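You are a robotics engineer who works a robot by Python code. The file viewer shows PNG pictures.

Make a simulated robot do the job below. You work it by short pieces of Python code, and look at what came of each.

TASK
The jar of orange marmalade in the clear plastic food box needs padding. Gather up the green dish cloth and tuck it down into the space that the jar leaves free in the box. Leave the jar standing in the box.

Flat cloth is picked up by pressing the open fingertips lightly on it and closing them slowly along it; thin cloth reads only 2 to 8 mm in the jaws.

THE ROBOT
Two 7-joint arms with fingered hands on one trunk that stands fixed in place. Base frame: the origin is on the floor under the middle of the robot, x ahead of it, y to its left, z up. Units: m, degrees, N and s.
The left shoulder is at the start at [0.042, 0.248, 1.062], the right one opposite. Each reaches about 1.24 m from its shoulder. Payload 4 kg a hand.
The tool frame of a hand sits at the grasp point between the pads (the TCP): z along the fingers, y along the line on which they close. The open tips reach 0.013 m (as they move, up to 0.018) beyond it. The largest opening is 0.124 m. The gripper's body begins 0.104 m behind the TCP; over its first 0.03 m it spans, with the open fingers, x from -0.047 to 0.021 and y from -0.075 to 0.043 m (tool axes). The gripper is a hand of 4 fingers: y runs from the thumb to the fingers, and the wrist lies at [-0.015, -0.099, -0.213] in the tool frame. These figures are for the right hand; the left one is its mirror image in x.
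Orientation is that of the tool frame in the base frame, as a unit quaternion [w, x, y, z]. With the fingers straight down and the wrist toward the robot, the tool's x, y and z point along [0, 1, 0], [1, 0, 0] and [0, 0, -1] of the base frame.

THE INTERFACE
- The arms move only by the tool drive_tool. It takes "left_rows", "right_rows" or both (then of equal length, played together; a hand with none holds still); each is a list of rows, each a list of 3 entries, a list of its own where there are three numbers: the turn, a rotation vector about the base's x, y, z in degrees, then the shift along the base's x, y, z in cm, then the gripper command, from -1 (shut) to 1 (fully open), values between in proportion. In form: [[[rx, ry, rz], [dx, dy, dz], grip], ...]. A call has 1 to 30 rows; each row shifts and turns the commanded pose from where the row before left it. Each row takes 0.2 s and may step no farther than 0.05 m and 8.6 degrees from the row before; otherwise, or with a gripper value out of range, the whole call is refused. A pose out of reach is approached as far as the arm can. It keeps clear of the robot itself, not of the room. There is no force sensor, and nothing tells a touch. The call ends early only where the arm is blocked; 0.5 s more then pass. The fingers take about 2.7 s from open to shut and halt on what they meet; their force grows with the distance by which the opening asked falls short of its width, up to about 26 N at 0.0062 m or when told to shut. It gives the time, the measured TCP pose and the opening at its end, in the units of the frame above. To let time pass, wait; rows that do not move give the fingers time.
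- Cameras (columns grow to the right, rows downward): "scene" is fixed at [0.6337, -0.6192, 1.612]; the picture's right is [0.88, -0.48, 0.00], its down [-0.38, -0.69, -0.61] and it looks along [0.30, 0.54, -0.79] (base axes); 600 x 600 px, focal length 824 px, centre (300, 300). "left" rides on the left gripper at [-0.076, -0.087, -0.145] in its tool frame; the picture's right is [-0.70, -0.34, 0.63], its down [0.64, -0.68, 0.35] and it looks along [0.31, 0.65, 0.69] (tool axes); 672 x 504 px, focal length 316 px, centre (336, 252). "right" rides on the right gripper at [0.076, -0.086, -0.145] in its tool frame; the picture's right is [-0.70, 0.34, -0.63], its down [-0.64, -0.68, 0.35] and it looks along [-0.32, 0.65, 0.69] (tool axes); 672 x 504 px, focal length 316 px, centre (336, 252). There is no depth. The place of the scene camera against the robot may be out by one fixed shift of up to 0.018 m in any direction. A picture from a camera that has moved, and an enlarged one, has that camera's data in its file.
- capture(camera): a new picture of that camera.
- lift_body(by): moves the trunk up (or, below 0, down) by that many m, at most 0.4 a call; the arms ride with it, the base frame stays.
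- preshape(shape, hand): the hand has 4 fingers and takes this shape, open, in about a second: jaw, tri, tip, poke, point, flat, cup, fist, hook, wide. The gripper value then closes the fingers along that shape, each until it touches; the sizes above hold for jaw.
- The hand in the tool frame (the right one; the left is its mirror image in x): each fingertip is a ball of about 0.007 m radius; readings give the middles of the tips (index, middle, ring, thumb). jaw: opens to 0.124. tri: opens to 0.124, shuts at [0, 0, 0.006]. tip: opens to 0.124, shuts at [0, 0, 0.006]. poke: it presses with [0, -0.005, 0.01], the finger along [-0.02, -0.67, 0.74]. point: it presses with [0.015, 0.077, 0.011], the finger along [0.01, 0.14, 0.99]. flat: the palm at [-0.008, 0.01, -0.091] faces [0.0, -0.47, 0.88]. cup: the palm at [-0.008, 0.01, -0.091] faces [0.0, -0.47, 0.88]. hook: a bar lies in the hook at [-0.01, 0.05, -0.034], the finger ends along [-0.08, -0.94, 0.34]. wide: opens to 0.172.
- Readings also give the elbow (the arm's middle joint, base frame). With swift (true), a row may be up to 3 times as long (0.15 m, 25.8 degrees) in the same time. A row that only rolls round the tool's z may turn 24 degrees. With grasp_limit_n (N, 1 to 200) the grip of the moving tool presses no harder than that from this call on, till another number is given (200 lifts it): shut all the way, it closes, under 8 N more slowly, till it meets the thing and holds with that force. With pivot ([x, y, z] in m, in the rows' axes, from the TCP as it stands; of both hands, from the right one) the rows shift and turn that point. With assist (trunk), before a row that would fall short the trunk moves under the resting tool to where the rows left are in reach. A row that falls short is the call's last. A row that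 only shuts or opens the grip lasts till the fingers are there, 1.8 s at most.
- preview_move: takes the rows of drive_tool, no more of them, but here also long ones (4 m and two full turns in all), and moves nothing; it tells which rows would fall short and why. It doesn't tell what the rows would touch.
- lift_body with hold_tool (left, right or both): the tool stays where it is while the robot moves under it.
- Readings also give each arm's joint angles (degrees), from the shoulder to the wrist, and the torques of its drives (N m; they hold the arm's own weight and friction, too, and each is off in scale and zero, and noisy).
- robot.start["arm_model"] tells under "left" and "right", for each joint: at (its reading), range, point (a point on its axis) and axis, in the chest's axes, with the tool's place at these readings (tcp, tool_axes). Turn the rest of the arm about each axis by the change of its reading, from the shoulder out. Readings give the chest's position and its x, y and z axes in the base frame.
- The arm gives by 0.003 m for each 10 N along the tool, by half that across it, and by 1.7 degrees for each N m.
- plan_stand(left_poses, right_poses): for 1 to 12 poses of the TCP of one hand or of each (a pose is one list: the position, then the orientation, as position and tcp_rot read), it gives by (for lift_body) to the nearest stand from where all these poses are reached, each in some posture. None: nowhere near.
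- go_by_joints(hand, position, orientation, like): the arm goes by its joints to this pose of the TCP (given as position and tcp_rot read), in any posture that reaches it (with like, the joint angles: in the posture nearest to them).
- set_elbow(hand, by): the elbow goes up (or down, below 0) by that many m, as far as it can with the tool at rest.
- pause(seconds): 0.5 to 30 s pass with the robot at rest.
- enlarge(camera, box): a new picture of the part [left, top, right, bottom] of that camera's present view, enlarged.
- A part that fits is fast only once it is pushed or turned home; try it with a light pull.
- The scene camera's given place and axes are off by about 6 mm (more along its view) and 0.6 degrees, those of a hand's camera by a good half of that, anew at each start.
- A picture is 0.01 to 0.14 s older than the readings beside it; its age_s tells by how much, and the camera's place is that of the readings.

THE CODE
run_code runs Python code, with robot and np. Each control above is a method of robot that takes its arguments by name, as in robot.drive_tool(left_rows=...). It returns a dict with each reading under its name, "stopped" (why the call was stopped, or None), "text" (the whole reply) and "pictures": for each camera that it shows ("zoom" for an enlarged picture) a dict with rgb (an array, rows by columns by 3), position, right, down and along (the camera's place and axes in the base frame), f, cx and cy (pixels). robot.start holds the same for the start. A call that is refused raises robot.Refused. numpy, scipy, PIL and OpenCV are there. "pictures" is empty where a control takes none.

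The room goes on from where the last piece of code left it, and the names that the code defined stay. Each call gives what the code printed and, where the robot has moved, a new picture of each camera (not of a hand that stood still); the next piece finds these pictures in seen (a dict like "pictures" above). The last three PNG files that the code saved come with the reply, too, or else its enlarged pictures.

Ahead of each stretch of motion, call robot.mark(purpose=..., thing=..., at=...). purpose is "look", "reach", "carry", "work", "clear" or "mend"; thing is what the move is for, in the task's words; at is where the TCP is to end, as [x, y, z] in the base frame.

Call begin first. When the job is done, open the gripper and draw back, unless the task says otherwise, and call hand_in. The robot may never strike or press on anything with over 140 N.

Request:
begin()

```text
The code runs in /workdir/runs/start0.
t: 0.0
left_position: [0.8379, 0.0862, 1.0543]
left_tcp_rot: [-0.002, 0.707, 0.707, 0.001]
left_width: 0.1234
left_shape: jaw
left_fingertips: [[-0.0084, 0.0689, 0.0052], [0.009, 0.0694, 0.0058], [0.0261, 0.0693, -0.0004], [0.0002, -0.0692, 0.0013]]
left_joint angles: [81.0, 17.2, -37.2, 93.8, 35.4, -111.2, 39.7]
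left_joint torques: [45.77, 1.35, 11.82, 7.77, -0.68, 0.09, 0.55]
left_elbow: [0.5261, 0.3807, 0.9353]
right_position: [0.6026, -0.3955, 1.1389]
right_tcp_rot: [-0.002, 0.707, 0.707, 0.0]
right_width: 0.1239
right_shape: jaw
right_fingertips: [[0.008, 0.0688, 0.0052], [-0.009, 0.0687, 0.0055], [-0.0254, 0.0706, -0.0001], [0.0006, -0.0687, 0.0015]]
right_joint angles: [83.3, 61.1, -30.3, 120.0, -105.3, 109.9, -136.5]
right_joint torques: [28.63, 2.73, 9.32, -0.43, -0.75, -0.67, -0.16]
right_elbow: [0.3062, -0.6942, 1.0225]
trunk travel left (down, up): [-0.225, 0.253]
chest position: [0.0081, -0.0029, 1.0647]
chest axes: [[0.9873, 0.0002, -0.1586], [0.0002, 1.0, 0.0024], [0.1586, -0.0024, 0.9873]]
at 0 s; pictures: scene, right, left
```

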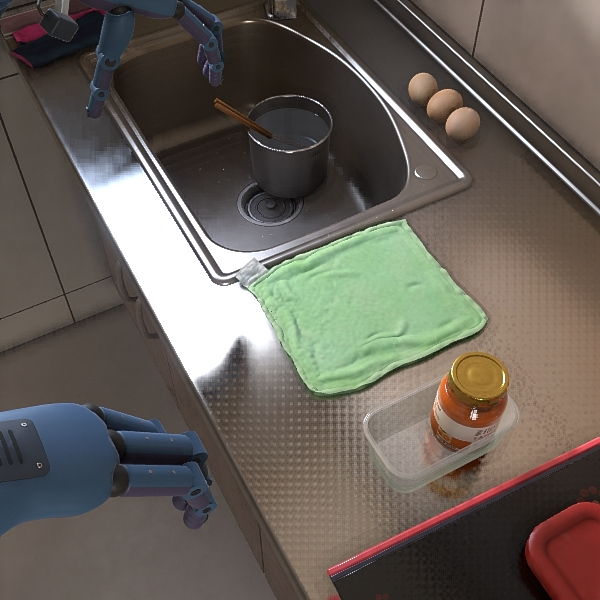

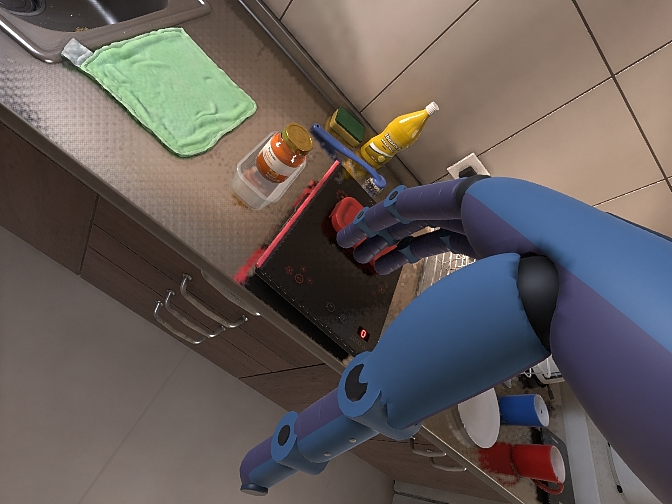

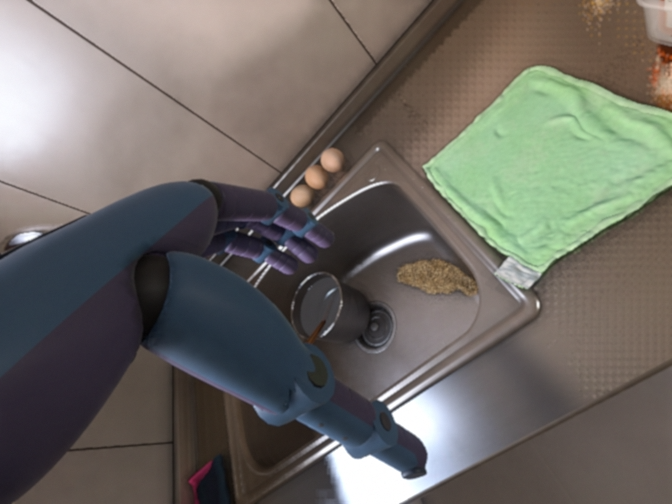

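```python
import json
print(robot.start.keys())
for k,p in robot.start['pictures'].items():
    print(k,{a:(np.round(b,4).tolist() if a!='rgb' else b.shape) for a,b in p.items()})
print(robot.start['arm_model'])
z1=robot.enlarge(camera='scene',box=[340,330,540,530])
z2=robot.enlarge(camera='right',box=[215,105,335,225])
z3=robot.enlarge(camera='scene',box=[220,180,500,460])
print(z1.keys(), z1['pictures'].keys())
```

```text
dict_keys(['stopped', 'text', 't', 'left_position', 'left_tcp_rot', 'left_width', 'left_shape', 'left_fingertips', 'left_joint angles', 'left_joint torques', 'left_elbow', 'right_position', 'right_tcp_rot', 'right_width', 'right_shape', 'right_fingertips', 'right_joint angles', 'right_joint torques', 'right_elbow', 'trunk travel left (down, up)', 'chest position', 'chest axes', 'pictures', 'arm_model'])
scene {'position': [0.6337, -0.6192, 1.612], 'right': [0.8766, -0.4813, 0.0], 'down': [-0.3799, -0.6919, -0.614], 'along': [0.2955, 0.5382, -0.7893], 'f': 824.2, 'cx': 300.0, 'cy': 300.0, 'age_s': 0.095, 'rgb': (600, 600, 3)}
right {'position': [0.5165, -0.3189, 1.2836], 'right': [0.3367, -0.6971, 0.633], 'down': [-0.682, -0.644, -0.3465], 'along': [0.6492, -0.315, -0.6923], 'f': 315.7, 'cx': 336.0, 'cy': 252.0, 'age_s': 0.041, 'rgb': (504, 672, 3)}
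left {'position': [0.7531, 0.0096, 1.1999], 'right': [-0.3387, -0.6957, -0.6335], 'down': [-0.6813, 0.6458, -0.3448], 'along': [0.649, 0.3148, -0.6927], 'f': 315.7, 'cx': 336.0, 'cy': 252.0, 'age_s': 0.026, 'rgb': (504, 672, 3)}
{'left': {'at': [81.02, 17.18, -37.15, 93.8, 35.37, -111.15, 39.74], 'range': [[-66.0, 170.0], [-23.0, 147.0], [-147.0, 147.0], [2.0, 144.0], [-164.0, 164.0], [-115.0, 115.0], [-172.0, 172.0]], 'point': [[0.0337, 0.1653, 0.0009], [0.0338, 0.2506, 0.0007], [0.1811, 0.2966, -0.0218], [0.5358, 0.3829, -0.0466], [0.6067, 0.3011, 0.0684], [0.6827, 0.1073, 0.3198], [0.7225, 0.1072, 0.2819]], 'axis': [[-0.0004, -1.0, 0.0024], [0.1505, 0.0023, 0.9886], [-0.9446, -0.2947, 0.1445], [0.1416, -0.763, -0.6306], [-0.2328, 0.5935, -0.7704], [-0.4415, -0.7704, -0.4601], [-0.7241, 0.0031, 0.6897]], 'slides': [False, False, False, False, False, False, False], 'tcp': [0.8153, 0.0915, 0.1257], 'tool_axes': [[0.0008, 1.0, -0.0037], [0.9866, -0.0001, 0.1633], [0.1633, -0.0038, -0.9866]]}, 'right': {'at': [83.28, 61.14, -30.27, 119.99, -105.32, 109.93, -136.46], 'range': [[-66.0, 170.0], [-23.0, 147.0], [-147.0, 147.0], [2.0, 144.0], [-164.0, 164.0], [-115.0, 115.0], [-172.0, 172.0]], 'point': [[0.0336, -0.1602, 0.0017], [0.0336, -0.2455, 0.0019], [0.1083, -0.3821, -0.0062], [0.3024, -0.6921, 0.0046], [0.3617, -0.6155, 0.1293], [0.4347, -0.4033, 0.3663], [0.4745, -0.4035, 0.3283]], 'axis': [[-0.0004, -1.0, 0.0024], [-0.1113, -0.0023, -0.9938], [0.4793, -0.8761, -0.0516], [-0.6958, -0.4151, 0.5862], [0.2238, 0.6502, 0.7261], [-0.4744, 0.7234, -0.5016], [0.7241, -0.0033, -0.6897]], 'slides': [False, False, False, False, False, False, False], 'tcp': [0.5673, -0.3891, 0.172], 'tool_axes': [[0.001, 1.0, -0.0038], [0.9866, -0.0003, 0.1632], [0.1632, -0.0039, -0.9866]]}}
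dict_keys(['stopped', 'text', '3.00 times; it has an f, cx and cy of its own', 'pictures']) dict_keys(['zoom'])
at 0 s; pictures: 002_zoom.png, 003_zoom.png, 004_zoom.png
```

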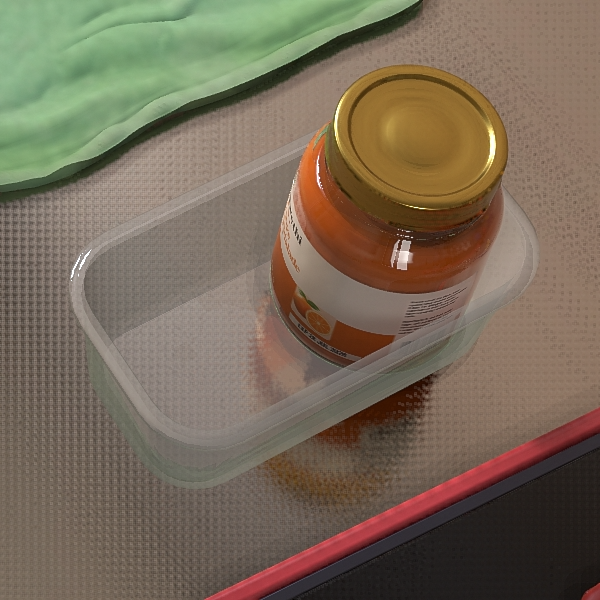

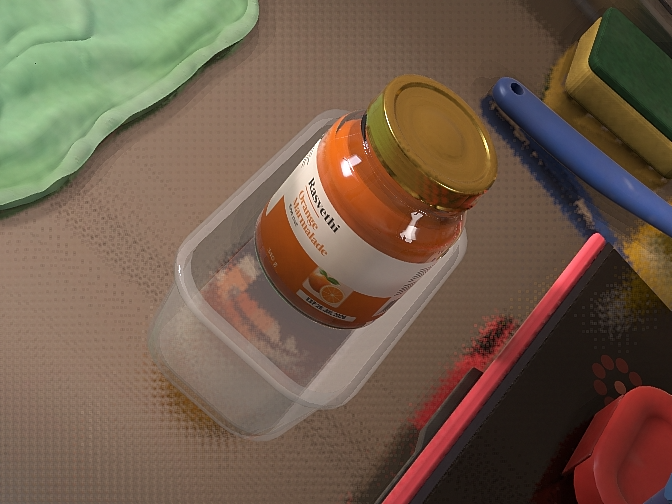

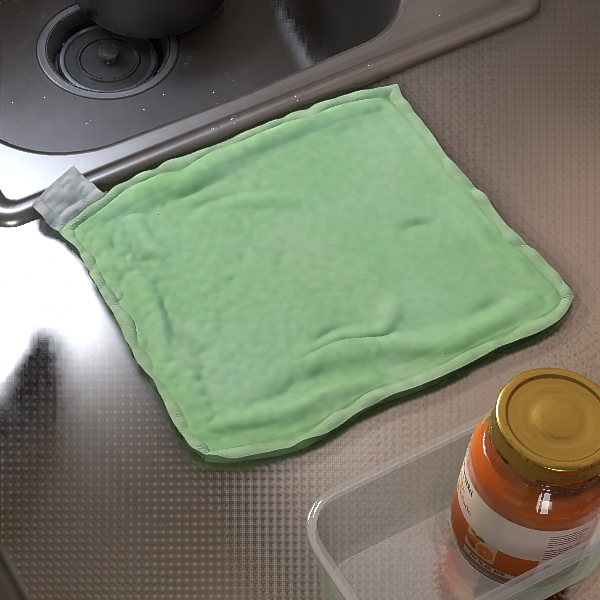

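```python
from PIL import Image, ImageDraw
P0=robot.start['pictures']
def ray(p,u,v):
    d=np.array(p['along'])+np.array(p['right'])*(u-p['cx'])/p['f']+np.array(p['down'])*(v-p['cy'])/p['f']
    return np.array(p['position'],float), d/np.linalg.norm(d)
def tri(*obs):
    A=np.zeros((3,3));b=np.zeros(3);R=[]
    for p,u,v in obs:
        o,d=ray(p,u,v);M=np.eye(3)-np.outer(d,d);A+=M;b+=M@o;R.append((o,M))
    x=np.linalg.solve(A,b)
    return np.round(x,4),[round(float(np.linalg.norm(M@(x-o))),4) for o,M in R]
def onz(p,u,v,z):
    o,d=ray(p,u,v);return np.round(o+d*(z-o[2])/d[2],4)
def proj(p,x):
    r=np.array(x)-np.array(p['position']);z=r@np.array(p['along'])
    return np.array([p['cx']+p['f']*(r@np.array(p['right']))/z,p['cy']+p['f']*(r@np.array(p['down']))/z])
Z1=z1['pictures']['zoom'];Z2=z2['pictures']['zoom'];Z3=z3['pictures']['zoom']
z4=robot.enlarge(camera='right',box=[50,10,270,175]);Z4=z4['pictures']['zoom']
z5=robot.enlarge(camera='left',box=[372,50,672,300]);Z5=z5['pictures']['zoom']
print(tri((Z1,420,138),(Z2,439,134)))
print(tri((Z3,398,85),(P0['right'],181,28),(P0['left'],424,167)))
print(tri((Z3,573,297),(P0['right'],256,106),(P0['left'],540,66)))
print(tri((Z3,205,460),(P0['right'],186,156)))
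```

```text
(array([ 1.0018, -0.3185,  0.9227]), [0.0002, 0.0002])
(array([ 1.1254, -0.0167,  0.8071]), [0.0019, 0.0022, 0.001])
(array([ 1.1126, -0.211 ,  0.815 ]), [0.0032, 0.0006, 0.0027])
(array([ 0.8795, -0.2076,  0.8224]), [0.0013, 0.0013])
at 0 s; pictures: 005_zoom.png, 006_zoom.png
```

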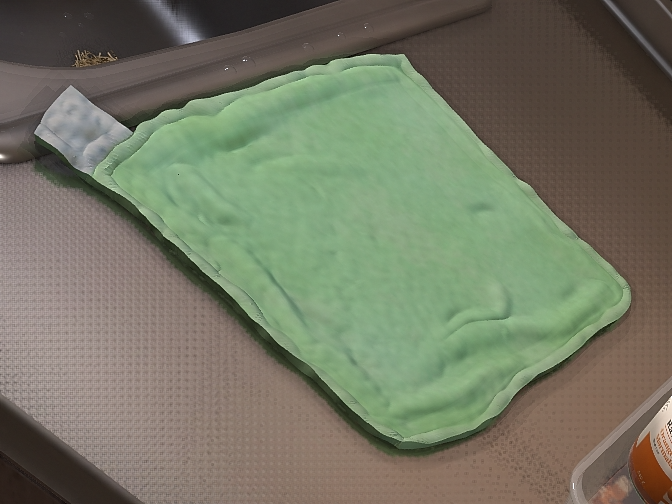

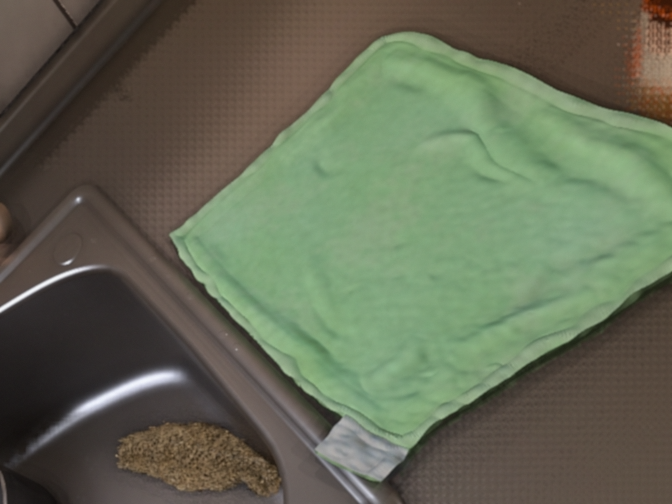

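```python
pts={'far-left corner':[(Z3,398,85),(Z4,404,55),(Z5,170,235)],
'tag outer left':[(Z3,76,166),(Z4,72,86),(Z5,316,452)],
'tag outer near':[(Z3,33,206),(Z4,35,133),(Z5,378,482)],
'tag base':[(Z3,105,193),(Z4,133,132),(Z5,342,416)],
'dimple':[(Z3,412,222),(Z4,479,208),(Z5,320,169)],
'tag base near':[(Z3,59,231),(Z4,92,174),(Z5,409,450)],
'corner near right':[(Z3,205,456),(Z4,403,442)],
'black dot':[(Z3,158,213),(Z4,178,173)],
}
for k,o in pts.items():
    print(k,tri(*o), tri(*o[-2:]) if len(o)==3 else '')
z6=robot.enlarge(camera='scene',box=[355,380,455,500]);Z6=z6['pictures']['zoom']
z7=robot.enlarge(camera='right',box=[225,135,310,215]);Z7=z7['pictures']['zoom']
z8=robot.enlarge(camera='left',box=[572,0,672,110]);Z8=z8['pictures']['zoom']
```

```text
far-left corner (array([ 1.1264, -0.0169,  0.8077]), [0.0024, 0.0013, 0.0013]) (array([ 1.126 , -0.0164,  0.8094]), [0.0004, 0.0004])
tag outer left (array([0.9141, 0.0138, 0.8138]), [0.0019, 0.002, 0.0012]) (array([0.9113, 0.0132, 0.8172]), [0.0006, 0.0006])
tag outer near (array([8.799e-01, 6.000e-04, 8.107e-01]), [0.0011, 0.002, 0.001]) (array([8.786e-01, 4.000e-04, 8.128e-01]), [0.0014, 0.0014])
tag base (array([ 0.9224, -0.0107,  0.8096]), [0.0004, 0.0013, 0.0009]) (array([ 0.9218, -0.0108,  0.8105]), [0.0011, 0.0011])
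dimple (array([ 1.0729, -0.1151,  0.8077]), [0.0017, 0.0008, 0.0025]) (array([ 1.0754, -0.115 ,  0.8063]), [0.0015, 0.0015])
tag base near (array([ 0.8855, -0.0225,  0.8085]), [0.0009, 0.0016, 0.0008]) (array([ 0.8844, -0.0226,  0.8099]), [0.001, 0.001])
corner near right (array([ 0.8841, -0.1999,  0.8119]), [0.0012, 0.0012]) 
black dot (array([ 0.9604, -0.0072,  0.7639]), [0.0005, 0.0005])
at 0 s; pictures: 007_zoom.png, 008_zoom.png, 009_zoom.png
```

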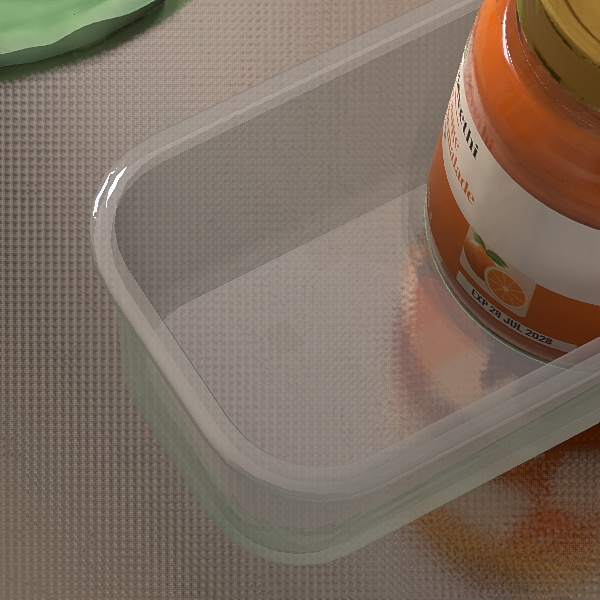

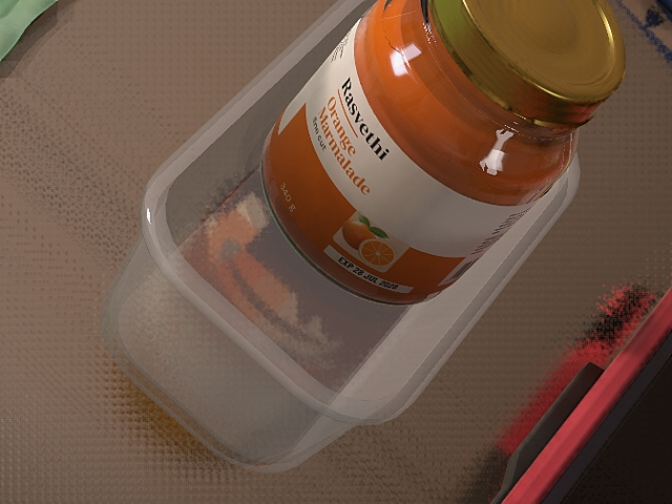

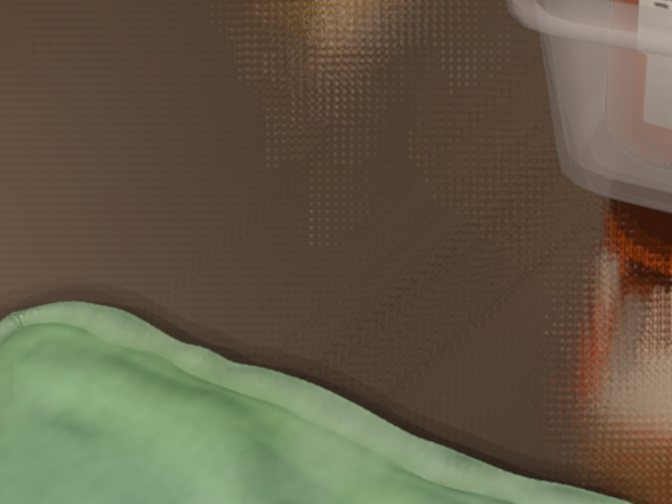

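```python
import cv2
from scipy.optimize import least_squares
rimS=[(Z6,430,16),(Z6,300,78),(Z6,200,122),(Z6,130,160),(Z6,100,190),(Z6,91,230),(Z6,100,280),(Z6,150,370),(Z6,200,448),(Z1,535,285),(Z1,540,258),(Z1,525,215)]
rimR=[(Z7,320,12),(Z7,240,90),(Z7,165,165),(Z7,143,200),(Z7,143,235),(Z7,165,275),(Z7,230,335),(Z7,300,395),(Z7,350,420),(Z7,385,422),(Z7,410,405),(Z7,500,295),(Z7,572,200),(Z7,580,175),(Z2,330,110),(Z2,315,118)]
def sd(q,x):
    cx,cy,th,a,b,r=q
    c,s=np.cos(th),np.sin(th);d=x[:2]-[cx,cy];l=np.array([c*d[0]+s*d[1],-s*d[0]+c*d[1]])
    e=np.abs(l)-[a-r,b-r]
    return np.linalg.norm(np.maximum(e,0))+min(max(e),0)-r
def res(q):
    return [sd(q[:6],onzf(p,u,v,q[6])) for p,u,v in rimS+rimR]
def onzf(p,u,v,z):
    o,d=ray(p,u,v);return o+d*(z-o[2])/d[2]
r=least_squares(res,[0.97,-0.32,0,0.085,0.05,0.02,0.86]);print(r.x,np.round(r.fun,4))
q=r.x
def topview(p,z,x0=0.85,x1=1.15,y0=-0.42,y1=-0.17,res=2400):
    xs=np.arange(x1,x0,-1/res);ys=np.arange(y1,y0,-1/res)
    X,Y=np.meshgrid(xs,ys,indexing='ij');R=np.stack([X,Y,np.full_like(X,z)],-1)-np.array(p['position'])
    zz=R@np.array(p['along']);U=p['cx']+p['f']*(R@np.array(p['right']))/zz;V=p['cy']+p['f']*(R@np.array(p['down']))/zz
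    im=cv2.remap(np.ascontiguousarray(p['rgb']),U.astype('f4'),V.astype('f4'),cv2.INTER_LINEAR)
    for x in np.arange(np.ceil(x0*50)/50,x1,0.02):
        i=int((x1-x)*res);cv2.line(im,(0,i),(10,i),(255,255,0));cv2.putText(im,'%.2f'%x,(12,i+4),0,0.35,(255,255,0))
    for y in np.arange(np.ceil(y0*50)/50,y1,0.02):
        j=int((y1-y)*res);cv2.line(im,(j,0),(j,10),(255,255,0));cv2.putText(im,'%.2f'%y,(j-15,22),0,0.35,(255,255,0))
    return im
Image.fromarray(np.hstack([topview(Z1,q[6],y1=-0.22),topview(Z2,q[6],y1=-0.22)])).save('rim.png')
Image.fromarray(np.hstack([topview(Z1,0.805,y1=-0.22),topview(Z2,0.805,y1=-0.22)])).save('floor.png')
Image.fromarray(np.hstack([topview(p,0.808,x0=0.82,x1=1.18,y0=-0.28,y1=0.06,res=1400) for p in (Z3,Z4,Z5)])).save('cloth.png')
```

```text
[ 0.96499833 -0.31978161  0.00388712  0.08040731  0.04532267  0.02618321
  0.86513318] [-0.001  -0.0004  0.0008  0.0004  0.0004 -0.001  -0.0018 -0.0005 -0.0001
 -0.0013 -0.0014  0.0003  0.0007  0.0001 -0.0008 -0.0003  0.001   0.0012
  0.0009  0.0001 -0.0002  0.0003 -0.0004  0.0005  0.0002  0.0018  0.0009
 -0.0004]
at 0 s; pictures: rim.png, floor.png, cloth.png
```

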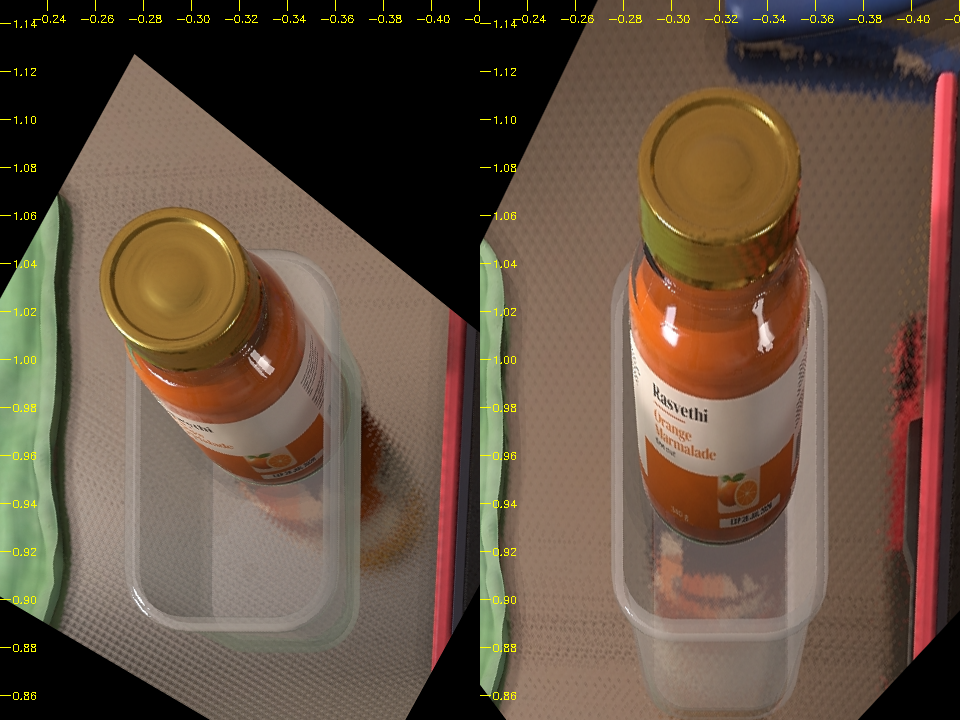

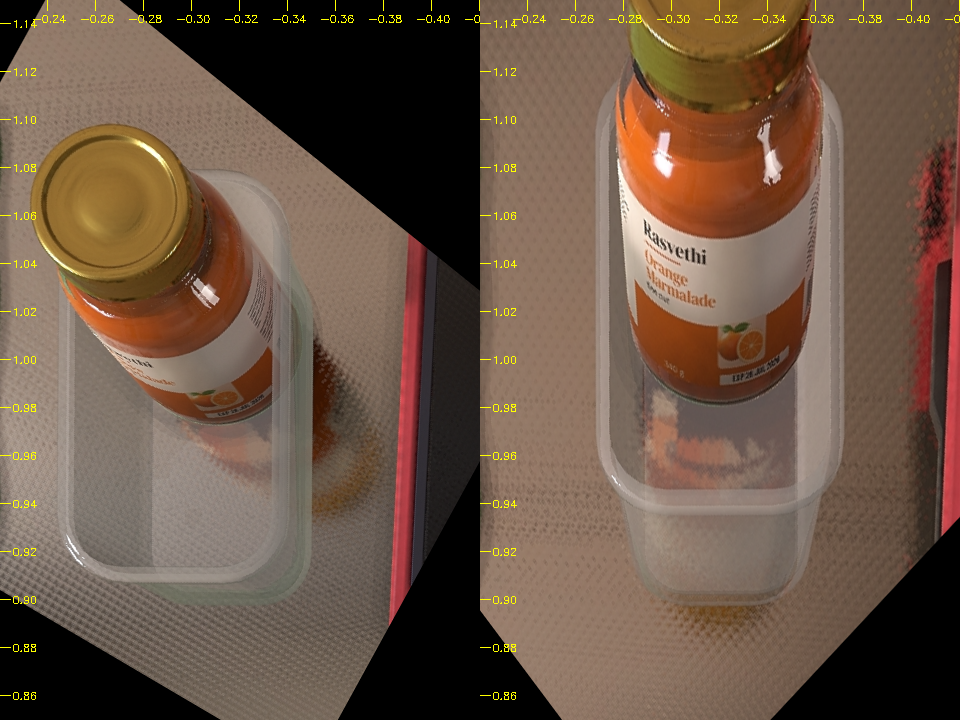

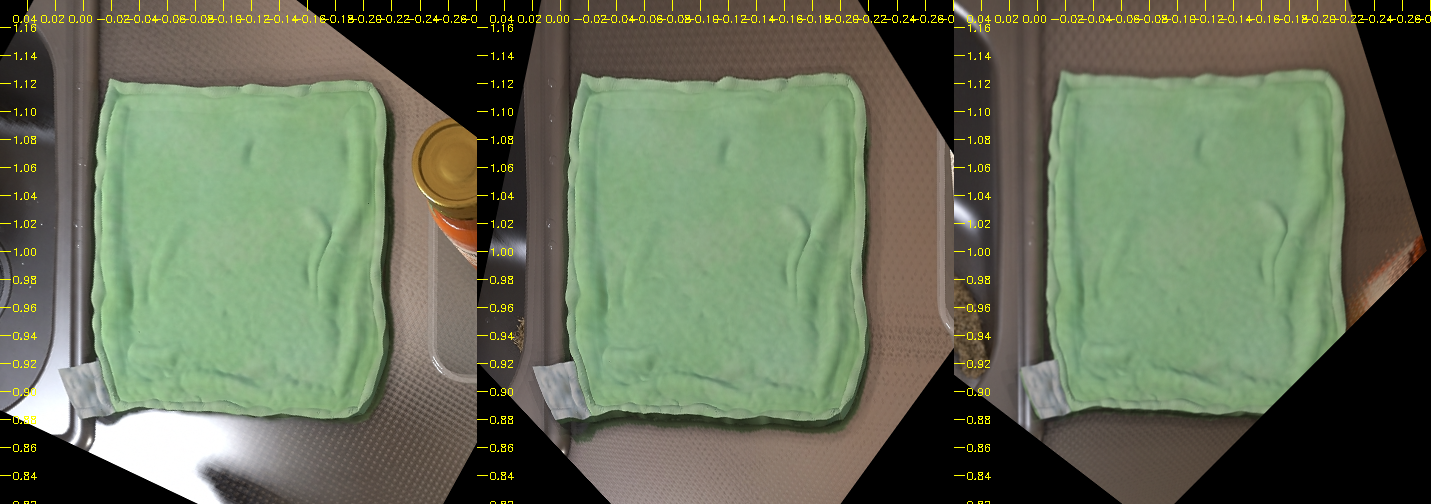

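```python
from scipy.spatial.transform import Rotation as Rot
R0=Rot.from_matrix(np.array([[0,1,0],[1,0,0],[0,0,-1]]).T)
def quat(R): x,y,z,w=R.as_quat(); return [w,x,y,z]
def fromq(q): return Rot.from_quat([q[1],q[2],q[3],q[0]])
def ori(yaw,pitch=0,roll=0):
    # pitch>0: fingers point forward (along tool y)
    return Rot.from_euler('z',yaw,degrees=True)*Rot.from_euler('y',-pitch,degrees=True)*Rot.from_euler('x',roll,degrees=True)*R0
S=robot.start
def prev(hand,poses,st=None):
    st=st or S
    p=np.array(st[hand+'_position']);R=fromq(st[hand+'_tcp_rot']);rows=[]
    for pp,RR in poses:
        rows.append([(RR*R.inv()).as_rotvec(degrees=True).tolist(),((np.array(pp)-p)*100).tolist(),1]);p=np.array(pp);R=RR
    return robot.preview_move(**{hand+'_rows':rows})['text']
for yaw in (-45,-60,-75,-90):
    poses=[([1.0,-0.115,0.9],ori(0)),([1.0,-0.115,0.815],ori(0)),([0.98,-0.14,1.04],ori(-20)),([0.92,-0.32,1.04],ori(yaw)),([0.92,-0.32,0.85],ori(yaw))]
    print(yaw,prev('left',poses))
    print(robot.plan_stand(left_poses=[list(p)+quat(R) for p,R in poses])['text'])
for yaw in (60,90):
    poses=[([1.0,-0.115,0.9],ori(0)),([1.0,-0.115,0.815],ori(0)),([0.98,-0.14,1.04],ori(20)),([0.92,-0.32,1.04],ori(yaw)),([0.92,-0.32,0.85],ori(yaw))]
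    print('right',yaw,prev('right',poses))
```

```text
-45 every row is in reach
left fingertips at the last pose, as now bent (base frame): [[0.963, -0.373, 0.847], [0.975, -0.361, 0.847], [0.988, -0.35, 0.852], [0.871, -0.27, 0.85]]
by: None
-60 every row is in reach
left fingertips at the last pose, as now bent (base frame): [[0.948, -0.383, 0.847], [0.962, -0.374, 0.847], [0.978, -0.366, 0.852], [0.886, -0.259, 0.85]]
by: None
-75 every row is in reach
left fingertips at the last pose, as now bent (base frame): [[0.93, -0.387, 0.847], [0.947, -0.383, 0.847], [0.963, -0.38, 0.852], [0.902, -0.252, 0.85]]
by: None
-90 left hand would fall short: row 4, 5 (row 4: joint 2 at its end (1 is at the shoulder); short by 0.032 m and 12.0 degrees; the last pose is in reach with the trunk moved by -0.05 m; with assist the robot looks for a place from which the rows are in reach)
left fingertips at the last pose, as now bent (base frame): [[0.912, -0.388, 0.847], [0.929, -0.388, 0.847], [0.946, -0.389, 0.852], [0.92, -0.25, 0.85]]
by: None
right 60 right hand would fall short: row 4, 5 (row 4: joint 7 at its end (1 is at the shoulder); short by 0.141 m and 30.0 degrees; another posture of the arm reaches the last pose; with assist the robot looks for a place from which the rows are in reach)
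right fingertips at the last pose, as now bent (base frame): [[0.946, -0.254, 0.846], [0.961, -0.263, 0.847], [0.976, -0.27, 0.852], [0.884, -0.378, 0.85]]
right 90 right hand would fall short: row 4, 5 (row 4: joint 7 at its end (1 is at the shoulder); short by 0.164 m and 60.0 degrees; another posture of the arm reaches the last pose; with assist the robot looks for a place from which the rows are in reach)
right fingertips at the last pose, as now bent (base frame): [[0.91, -0.249, 0.846], [0.927, -0.249, 0.847], [0.944, -0.248, 0.852], [0.918, -0.387, 0.85]]
at 0 s; pictures: scene
```

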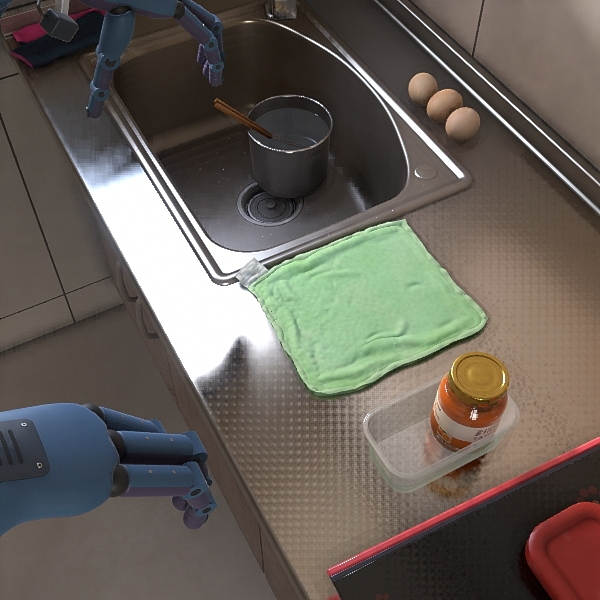

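```python
from scipy.spatial.transform import Slerp
from scipy.interpolate import CubicSpline, PchipInterpolator
def plan(st,wps,hand='left',step=0.035,ang=7.0,g0=None,ease=True,n=None):
    """wps: list of (pos,R,grip). smooth path through them"""
    p0=np.array(st[hand+'_position']);Ra=fromq(st[hand+'_tcp_rot'])
    ps=[p0]+[np.array(w[0],float) for w in wps];Rs=[Ra]+[w[1] for w in wps];gs=[wps[0][2] if g0 is None else g0]+[w[2] for w in wps]
    L=[0]
    for i in range(1,len(ps)):
        L.append(L[-1]+max(np.linalg.norm(ps[i]-ps[i-1])/step,np.degrees((Rs[i]*Rs[i-1].inv()).magnitude())/ang,1e-3))
    L=np.array(L);f=PchipInterpolator(L,np.array(ps));sl=Slerp(L,Rot.concatenate(Rs))
    N=n or max(2,int(np.ceil(L[-1]*(1.2 if ease else 1))))
    u=np.linspace(0,1,N+1)
    if ease: u=u-0.45*np.sin(2*np.pi*u)/(2*np.pi)
    t=np.clip(u*L[-1],0,L[-1]);PP=f(t);RR=sl(t);G=np.interp(t,L,gs)
    return [[(RR[i]*RR[i-1].inv()).as_rotvec(degrees=True).tolist(),((PP[i]-PP[i-1])*100).tolist(),float(G[i])] for i in range(1,N+1)]
def show(r,hand='left'):
    print('stopped',r['stopped'],'t',r['t'])
    for k in ('position','tcp_rot','width','fingertips','joint angles','joint torques','elbow'): print(k,r[hand+'_'+k])
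    print('chest',r['chest position'],'right',r['right_position'])
def tips(r,hand='left'):
    return np.round(np.array(r[hand+'_position'])+fromq(r[hand+'_tcp_rot']).apply(np.array(r[hand+'_fingertips'])),4)
rows=plan(S,[([0.96,-0.07,0.95],ori(0),0.3),([1.003,-0.118,0.865],ori(0),0.2)],g0=1)
print(len(rows),max(np.linalg.norm(r[1]) for r in rows))
robot.mark(purpose='reach',thing='green dish cloth',at=[1.003,-0.118,0.82])
S=robot.drive_tool(left_rows=rows);show(S);print(tips(S))
```

```text
12 3.8822786829075784
stopped None t 3.6
position [1.0034, -0.1171, 0.8664]
tcp_rot [0.002, 0.707, 0.708, 0.001]
width 0.0736
fingertips [[-0.0083, 0.0443, 0.0057], [0.0094, 0.0437, 0.0051], [0.0245, 0.0452, -0.0001], [0.0, -0.0447, 0.0051]]
joint angles [85.5, -0.3, -56.9, 54.6, 32.4, -80.3, 44.2]
joint torques [52.13, -2.99, 11.05, 10.5, -0.71, 0.14, 0.48]
elbow [0.551, 0.2132, 0.9604]
chest [0.0086, -0.0043, 1.0658] right [0.6028, -0.3955, 1.1388]
[[ 1.0477 -0.1253  0.8609]
 [ 1.0471 -0.1076  0.8615]
 [ 1.0486 -0.0925  0.8667]
 [ 0.9587 -0.1172  0.8611]]
at 4 s; pictures: scene, left
```

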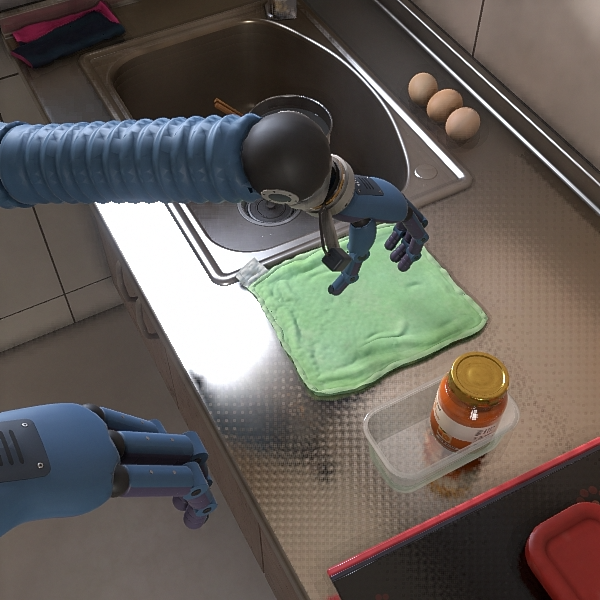

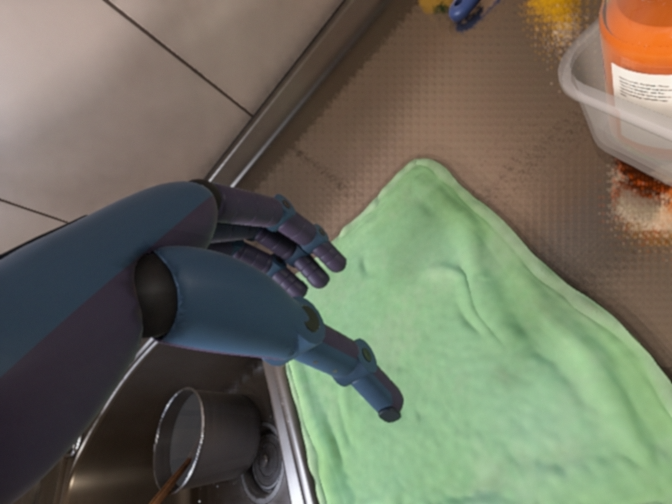

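```python
P1=dict(seen)
za=robot.enlarge(camera='left',box=[320,140,600,350]);ZA=za['pictures']['zoom']
zb=robot.enlarge(camera='scene',box=[310,170,450,310]);ZB=zb['pictures']['zoom']
# plane sweep correlation on the cloth's middle
def tv(p,z,x0,x1,y0,y1,res=1500):
    xs=np.arange(x1,x0,-1/res);ys=np.arange(y1,y0,-1/res)
    X,Y=np.meshgrid(xs,ys,indexing='ij');R=np.stack([X,Y,np.full_like(X,z)],-1)-np.array(p['position'])
    zz=R@np.array(p['along']);U=p['cx']+p['f']*(R@np.array(p['right']))/zz;V=p['cy']+p['f']*(R@np.array(p['down']))/zz
    g=cv2.remap(np.ascontiguousarray(p['rgb'][...,1]).astype('f4'),U.astype('f4'),V.astype('f4'),cv2.INTER_LINEAR)
    return cv2.GaussianBlur(g,(0,0),1.5)-cv2.GaussianBlur(g,(0,0),8)
def locate(ref,p,z,c,h=0.025,m=0.012,res=1500):
    a=tv(ref,z,c[0]-h,c[0]+h,c[1]-h,c[1]+h);b=tv(p,z,c[0]-h-m,c[0]+h+m,c[1]-h-m,c[1]+h+m)
    r=cv2.matchTemplate(b,a,cv2.TM_CCOEFF_NORMED);i,j=np.unravel_index(r.argmax(),r.shape)
    return np.array([c[0]+m-i/res,c[1]+m-j/res,z]),r.max()
for c in [(1.01,-0.165),(0.98,-0.165),(1.065,-0.135),(1.09,-0.185)]:
    obs=[(P1['left'],*proj(P1['left'],[*c,0.808]))];sc=[]
    for p in (Z5,Z4,Z3):
        x,s=locate(P1['left'],p,0.808,c,h=0.02);obs.append((p,*proj(p,x)));sc.append(round(s,2))
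    print(c,sc,'all',tri(*obs),'left-left',tri(*obs[:2]),'left-right',tri(obs[0],obs[2]),'left-scene',tri(obs[0],obs[3]))
for t in tips(S): print(proj(ZB,t),proj(P1['left'],t))
```

```text
(1.01, -0.165) [np.float32(0.94), np.float32(0.95), np.float32(0.93)] all (array([ 1.008 , -0.1643,  0.8091]), [0.0016, 0.0016, 0.0013, 0.002]) left-left (array([ 1.0102, -0.1649,  0.8083]), [0.0003, 0.0003]) left-right (array([ 1.0116, -0.1637,  0.804 ]), [0.0007, 0.0007]) left-scene (array([ 1.0057, -0.1659,  0.8137]), [0.0015, 0.0015])
(0.98, -0.165) [np.float32(0.91), np.float32(0.92), np.float32(0.91)] all (array([ 0.9788, -0.1644,  0.8083]), [0.0013, 0.0015, 0.0013, 0.0016]) left-left (array([ 0.9802, -0.1649,  0.8084]), [0.0003, 0.0003]) left-right (array([ 0.981 , -0.1638,  0.8043]), [0.0007, 0.0007]) left-scene (array([ 0.9779, -0.165 ,  0.81  ]), [0.0014, 0.0014])
(1.065, -0.135) [np.float32(0.91), np.float32(0.92), np.float32(0.91)] all (array([ 1.064 , -0.1344,  0.8071]), [0.0015, 0.002, 0.0005, 0.0028]) left-left (array([ 1.0668, -0.1343,  0.8061]), [0.0003, 0.0003]) left-right (array([ 1.0697, -0.1328,  0.8016]), [0.0003, 0.0003]) left-scene (array([ 1.0592, -0.1376,  0.8134]), [0.0017, 0.0017])
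(1.09, -0.185) [np.float32(0.86), np.float32(0.9), np.float32(0.83)] all (array([ 1.0864, -0.1849,  0.8102]), [0.0014, 0.002, 0.0009, 0.0026]) left-left (array([ 1.0894, -0.185 ,  0.8092]), [0.0002, 0.0002]) left-right (array([ 1.0923, -0.1845,  0.8048]), [0.0005, 0.0005]) left-scene (array([ 1.0835, -0.1859,  0.8133]), [0.0017, 0.0017])
[407.93013103 420.86750773] [342.85430511 262.98233   ]
[371.60970366 377.88389325] [324.44964898 279.65361398]
[348.60032987 328.20492096] [303.87774896 289.32138455]
[116.54852894 521.18665245] [393.59729556 399.98986027]
at 4 s; pictures: 023_zoom.png, 024_zoom.png
```

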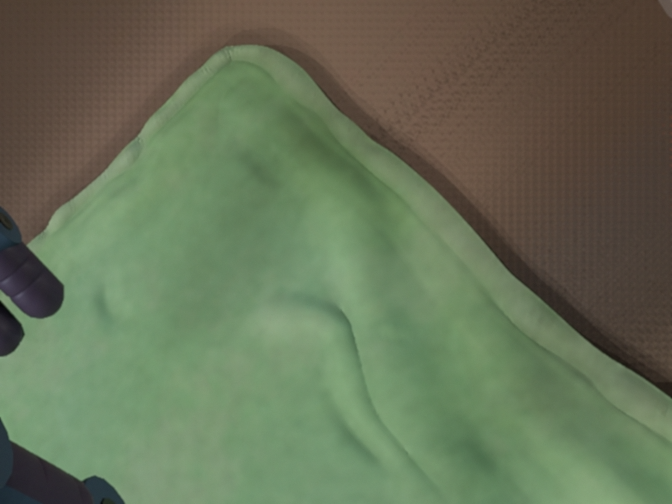

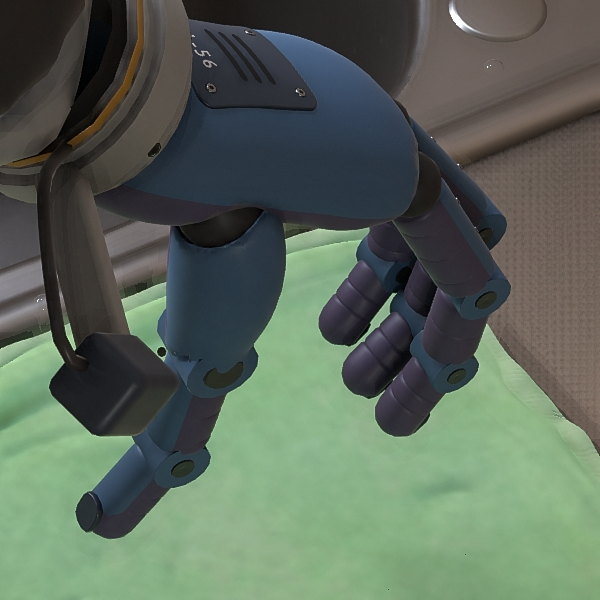

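```python
rows=plan(S,[([1.003,-0.118,0.8155],ori(0),0.2)],step=0.012)
print([np.round(r[1][2],2) for r in rows])
S=robot.drive_tool(left_rows=rows);show(S);print(tips(S))
zb=robot.enlarge(camera='scene',box=[300,220,440,360])
```

```text
[np.float64(-0.53), np.float64(-0.85), np.float64(-1.16), np.float64(-1.16), np.float64(-0.85), np.float64(-0.53)]
stopped None t 5.3
position [1.0033, -0.1168, 0.8151]
tcp_rot [0.002, 0.707, 0.708, 0.001]
width 0.0736
fingertips [[-0.0083, 0.0443, 0.0057], [0.0094, 0.0437, 0.0051], [0.0245, 0.0452, -0.0001], [0.0, -0.0447, 0.0051]]
joint angles [82.8, 0.0, -58.7, 54.4, 31.5, -77.3, 45.5]
joint torques [50.49, -2.34, 11.01, 10.22, -0.78, -0.16, 0.3]
elbow [0.5482, 0.2182, 0.9377]
chest [0.0089, -0.0051, 1.0661] right [0.6028, -0.3956, 1.1389]
[[ 1.0476 -0.125   0.8096]
 [ 1.047  -0.1073  0.8102]
 [ 1.0485 -0.0922  0.8154]
 [ 0.9586 -0.1169  0.8098]]
at 5 s; pictures: scene, left, 026_zoom.png
```

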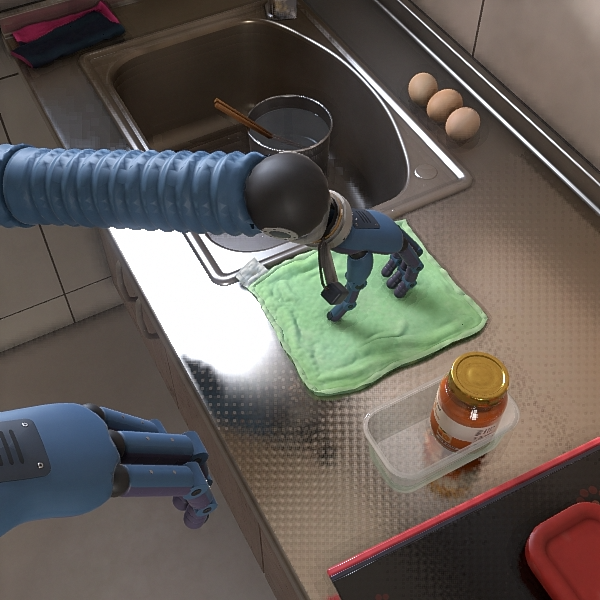

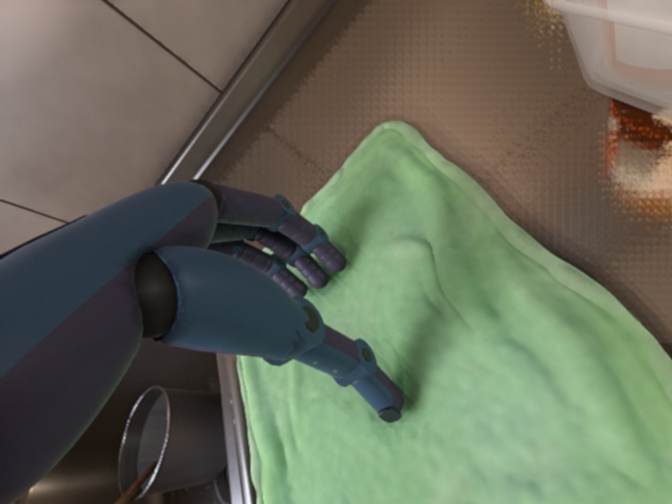

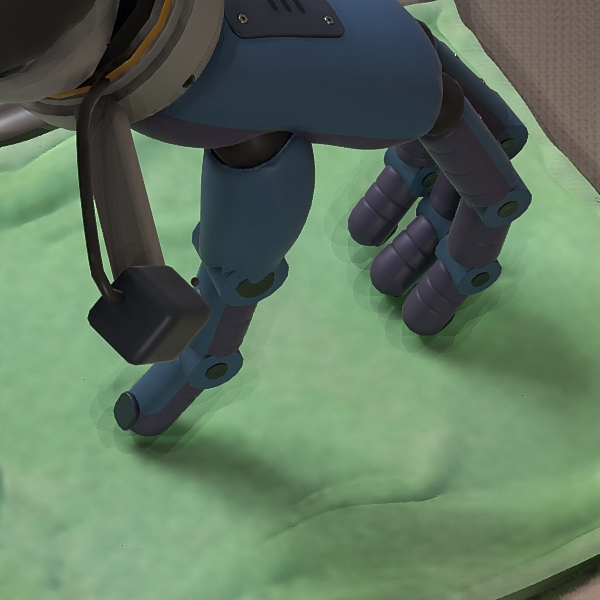

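```python
P2=dict(seen)
for c in [(1.01,-0.165),(0.98,-0.165),(1.09,-0.185),(0.93,-0.16),(0.93,-0.12),(0.96,-0.14)]:
    obs=[(P1['left'],*proj(P1['left'],[*c,0.806]))];sc=[]
    for p in (P2['left'],Z5,Z4,Z3):
        x,s=locate(P1['left'],p,0.806,c,h=0.018);obs.append((p,*proj(p,x)));sc.append(round(float(s),2))
    print(c,sc,'\n  l1-l2',tri(*obs[:2]),'l0-l2',tri(*obs[1:3]),'l2-right',tri(obs[1],obs[3]),'l2-scene',tri(obs[1],obs[4]))
za=robot.enlarge(camera='left',box=[280,200,500,460])
zc=robot.enlarge(camera='right',box=[110,30,210,105])
```

```text
(1.01, -0.165) [0.9, 0.93, 0.93, 0.93] 
  l1-l2 (array([ 1.0137, -0.1636,  0.7977]), [0.0002, 0.0002]) l0-l2 (array([ 1.0086, -0.1652,  0.8082]), [0.0011, 0.0011]) l2-right (array([ 1.0079, -0.1645,  0.8069]), [0.0006, 0.0006]) l2-scene (array([ 1.0034, -0.1666,  0.814 ]), [0.0004, 0.0004])
(0.98, -0.165) [0.68, 0.92, 0.93, 0.91] 
  l1-l2 (array([ 0.9833, -0.1632,  0.7949]), [0.0003, 0.0003]) l0-l2 (array([ 0.9789, -0.165 ,  0.8076]), [0.0008, 0.0008]) l2-right (array([ 0.979 , -0.1644,  0.805 ]), [0.0004, 0.0004]) l2-scene (array([ 0.9749, -0.1664,  0.8133]), [0.0007, 0.0007])
(1.09, -0.185) [0.76, 0.77, 0.87, 0.85] 
  l1-l2 (array([ 1.0962, -0.1853,  0.7987]), [0.0007, 0.0007]) l0-l2 (array([ 1.0891, -0.1865,  0.806 ]), [0.0008, 0.0008]) l2-right (array([ 1.0816, -0.1865,  0.8115]), [0.0002, 0.0002]) l2-scene (array([ 1.0808, -0.1868,  0.8122]), [0.0003, 0.0003])
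(0.93, -0.16) [0.45, 0.73, 0.75, 0.74] 
  l1-l2 (array([ 0.9187, -0.1836,  0.9291]), [0.0045, 0.0045]) l0-l2 (array([ 0.9227, -0.1595,  0.8139]), [0.0058, 0.0058]) l2-right (array([ 0.9178, -0.1633,  0.8171]), [0.0003, 0.0003]) l2-scene (array([ 0.9192, -0.1671,  0.8259]), [0.0022, 0.0022])
(0.93, -0.12) [0.35, 0.88, 0.88, 0.86] 
  l1-l2 (array([ 0.9295, -0.1192,  0.8041]), [0.0007, 0.0007]) l0-l2 (array([ 0.9299, -0.12  ,  0.8076]), [0.0015, 0.0015]) l2-right (array([ 0.9288, -0.1191,  0.8055]), [0.0006, 0.0006]) l2-scene (array([ 0.928 , -0.1213,  0.8101]), [0.0007, 0.0007])
(0.96, -0.14) [0.14, 0.71, 0.75, 0.75] 
  l1-l2 (array([ 0.9483, -0.1595,  0.867 ]), [0.0038, 0.0038]) l0-l2 (array([ 0.97  , -0.1425,  0.7989]), [0.0044, 0.0044]) l2-right (array([ 0.9817, -0.1322,  0.7799]), [0.0025, 0.0025]) l2-scene (array([ 0.957 , -0.15  ,  0.8269]), [0.0069, 0.0069])
at 5 s; pictures: 028_zoom.png, 029_zoom.png
```

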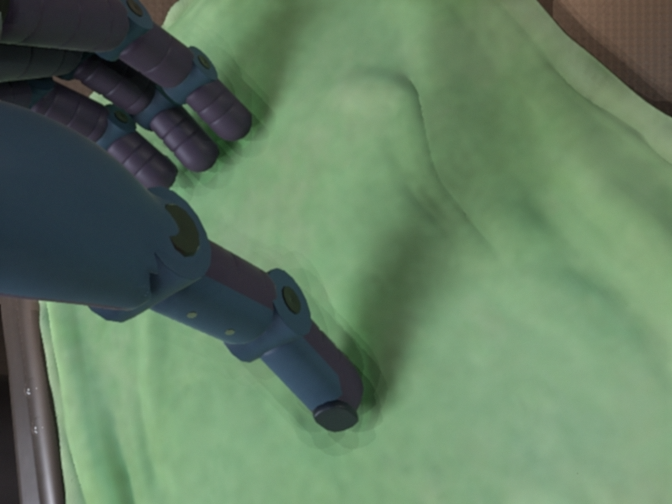

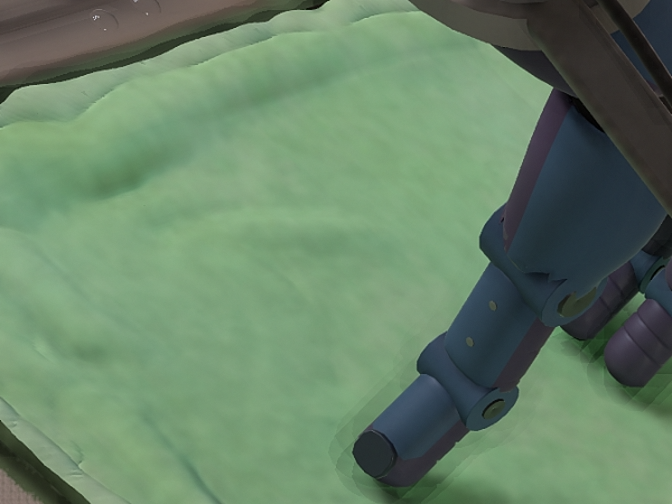

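```python
ZB=zb['pictures']['zoom'];ZA=za['pictures']['zoom'];ZC=zc['pictures']['zoom']
print('nail',tri((ZB,126,410),(ZA,336,415),(ZC,375,452)),tri((ZB,126,410),(ZC,375,452)),tri((ZA,336,415),(ZC,375,452)))
print('thumb joint',tri((ZB,217,370),(ZA,291,298),(ZC,494,408)),tri((ZB,217,370),(ZC,494,408)))
print('thumb ball',tri((ZB,148,412),(ZC,398,460)),tri((ZB,148,412),(ZC,398,460),(ZA,338,397)))
print('middle ball',tri((ZB,394,272),(ZC,634,360)),tri((ZB,394,272),(ZC,634,360),(ZA,198,152)))
for c in [(1.01,-0.165),(0.98,-0.165),(0.93,-0.12),(0.96,-0.12),(1.0,-0.12),(1.04,-0.12),(0.96,-0.07)]:
    x,s=locate(Z4,Z3,0.806,c,h=0.025)
    print(c,round(float(s),2),tri((Z4,*proj(Z4,[*c,0.806])),(Z3,*proj(Z3,x))))
```

```text
nail (array([ 0.9514, -0.1147,  0.8151]), [0.0007, 0.0009, 0.0002]) (array([ 0.9514, -0.1143,  0.8152]), [0.0002, 0.0002]) (array([ 0.9516, -0.1148,  0.8145]), [0.0005, 0.0005])
thumb joint (array([ 0.9729, -0.1271,  0.8348]), [0.0005, 0.0007, 0.0002]) (array([ 0.9725, -0.127 ,  0.8352]), [0.0002, 0.0002])
thumb ball (array([ 0.9571, -0.1171,  0.8132]), [0.0007, 0.0007]) (array([ 0.9553, -0.1182,  0.8153]), [0.0013, 0.0006, 0.0008])
middle ball (array([ 1.0323, -0.1261,  0.8326]), [0.006, 0.006]) (array([ 1.0309, -0.1235,  0.8329]), [0.0049, 0.008, 0.0056])
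(1.01, -0.165) 0.92 (array([ 1.0046, -0.1664,  0.8115]), [0.0003, 0.0003])
(0.98, -0.165) 0.93 (array([ 0.9782, -0.1653,  0.8082]), [0.0004, 0.0004])
(0.93, -0.12) 0.92 (array([ 0.9306, -0.1195,  0.8055]), [0.0004, 0.0004])
(0.96, -0.12) 0.88 (array([ 0.9596, -0.12  ,  0.8066]), [0.0003, 0.0003])
(1.0, -0.12) 0.87 (array([ 0.9986, -0.1205,  0.8075]), [0.0002, 0.0002])
(1.04, -0.12) 0.87 (array([ 1.0368, -0.1214,  0.8086]), [0.0002, 0.0002])
(0.96, -0.07) 0.83 (array([ 0.9615, -0.0693,  0.8042]), [0.0002, 0.0002])
at 5 s; pictures: none, as the robot has not moved
```

```python
robot.mark(purpose='reach',thing='green dish cloth',at=[1.003,-0.117,0.812])
Z3v=[0,0,0]
rows=[[Z3v,[0,0,-0.2],0.2],[Z3v,[0,0,-0.15],0.2]]+[[Z3v,Z3v,float(g)] for g in np.linspace(0.1,-1,12)]+[[Z3v,Z3v,-1]]
S=robot.drive_tool(left_rows=rows);show(S);print(tips(S))
zb=robot.enlarge(camera='scene',box=[240,200,500,420])
```

```text
stopped None t 9.5
position [1.0034, -0.1171, 0.8164]
tcp_rot [-0.001, 0.709, 0.705, -0.001]
width 0.0082
fingertips [[-0.0077, 0.0058, 0.0055], [0.0088, 0.0038, 0.0058], [0.0245, 0.0007, 0.0003], [-0.0006, -0.0193, 0.0065]]
joint angles [82.9, -0.3, -58.5, 53.8, 31.8, -77.3, 45.0]
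joint torques [43.75, -3.04, 6.58, 8.72, 0.03, -0.72, 0.47]
elbow [0.5461, 0.2154, 0.9403]
chest [0.0087, -0.0042, 1.0663] right [0.6028, -0.3954, 1.1389]
[[ 1.0091 -0.1248  0.8109]
 [ 1.0072 -0.1083  0.8106]
 [ 1.0042 -0.0926  0.8161]
 [ 0.9841 -0.1176  0.81  ]]
at 10 s; pictures: scene, left, 031_zoom.png
```

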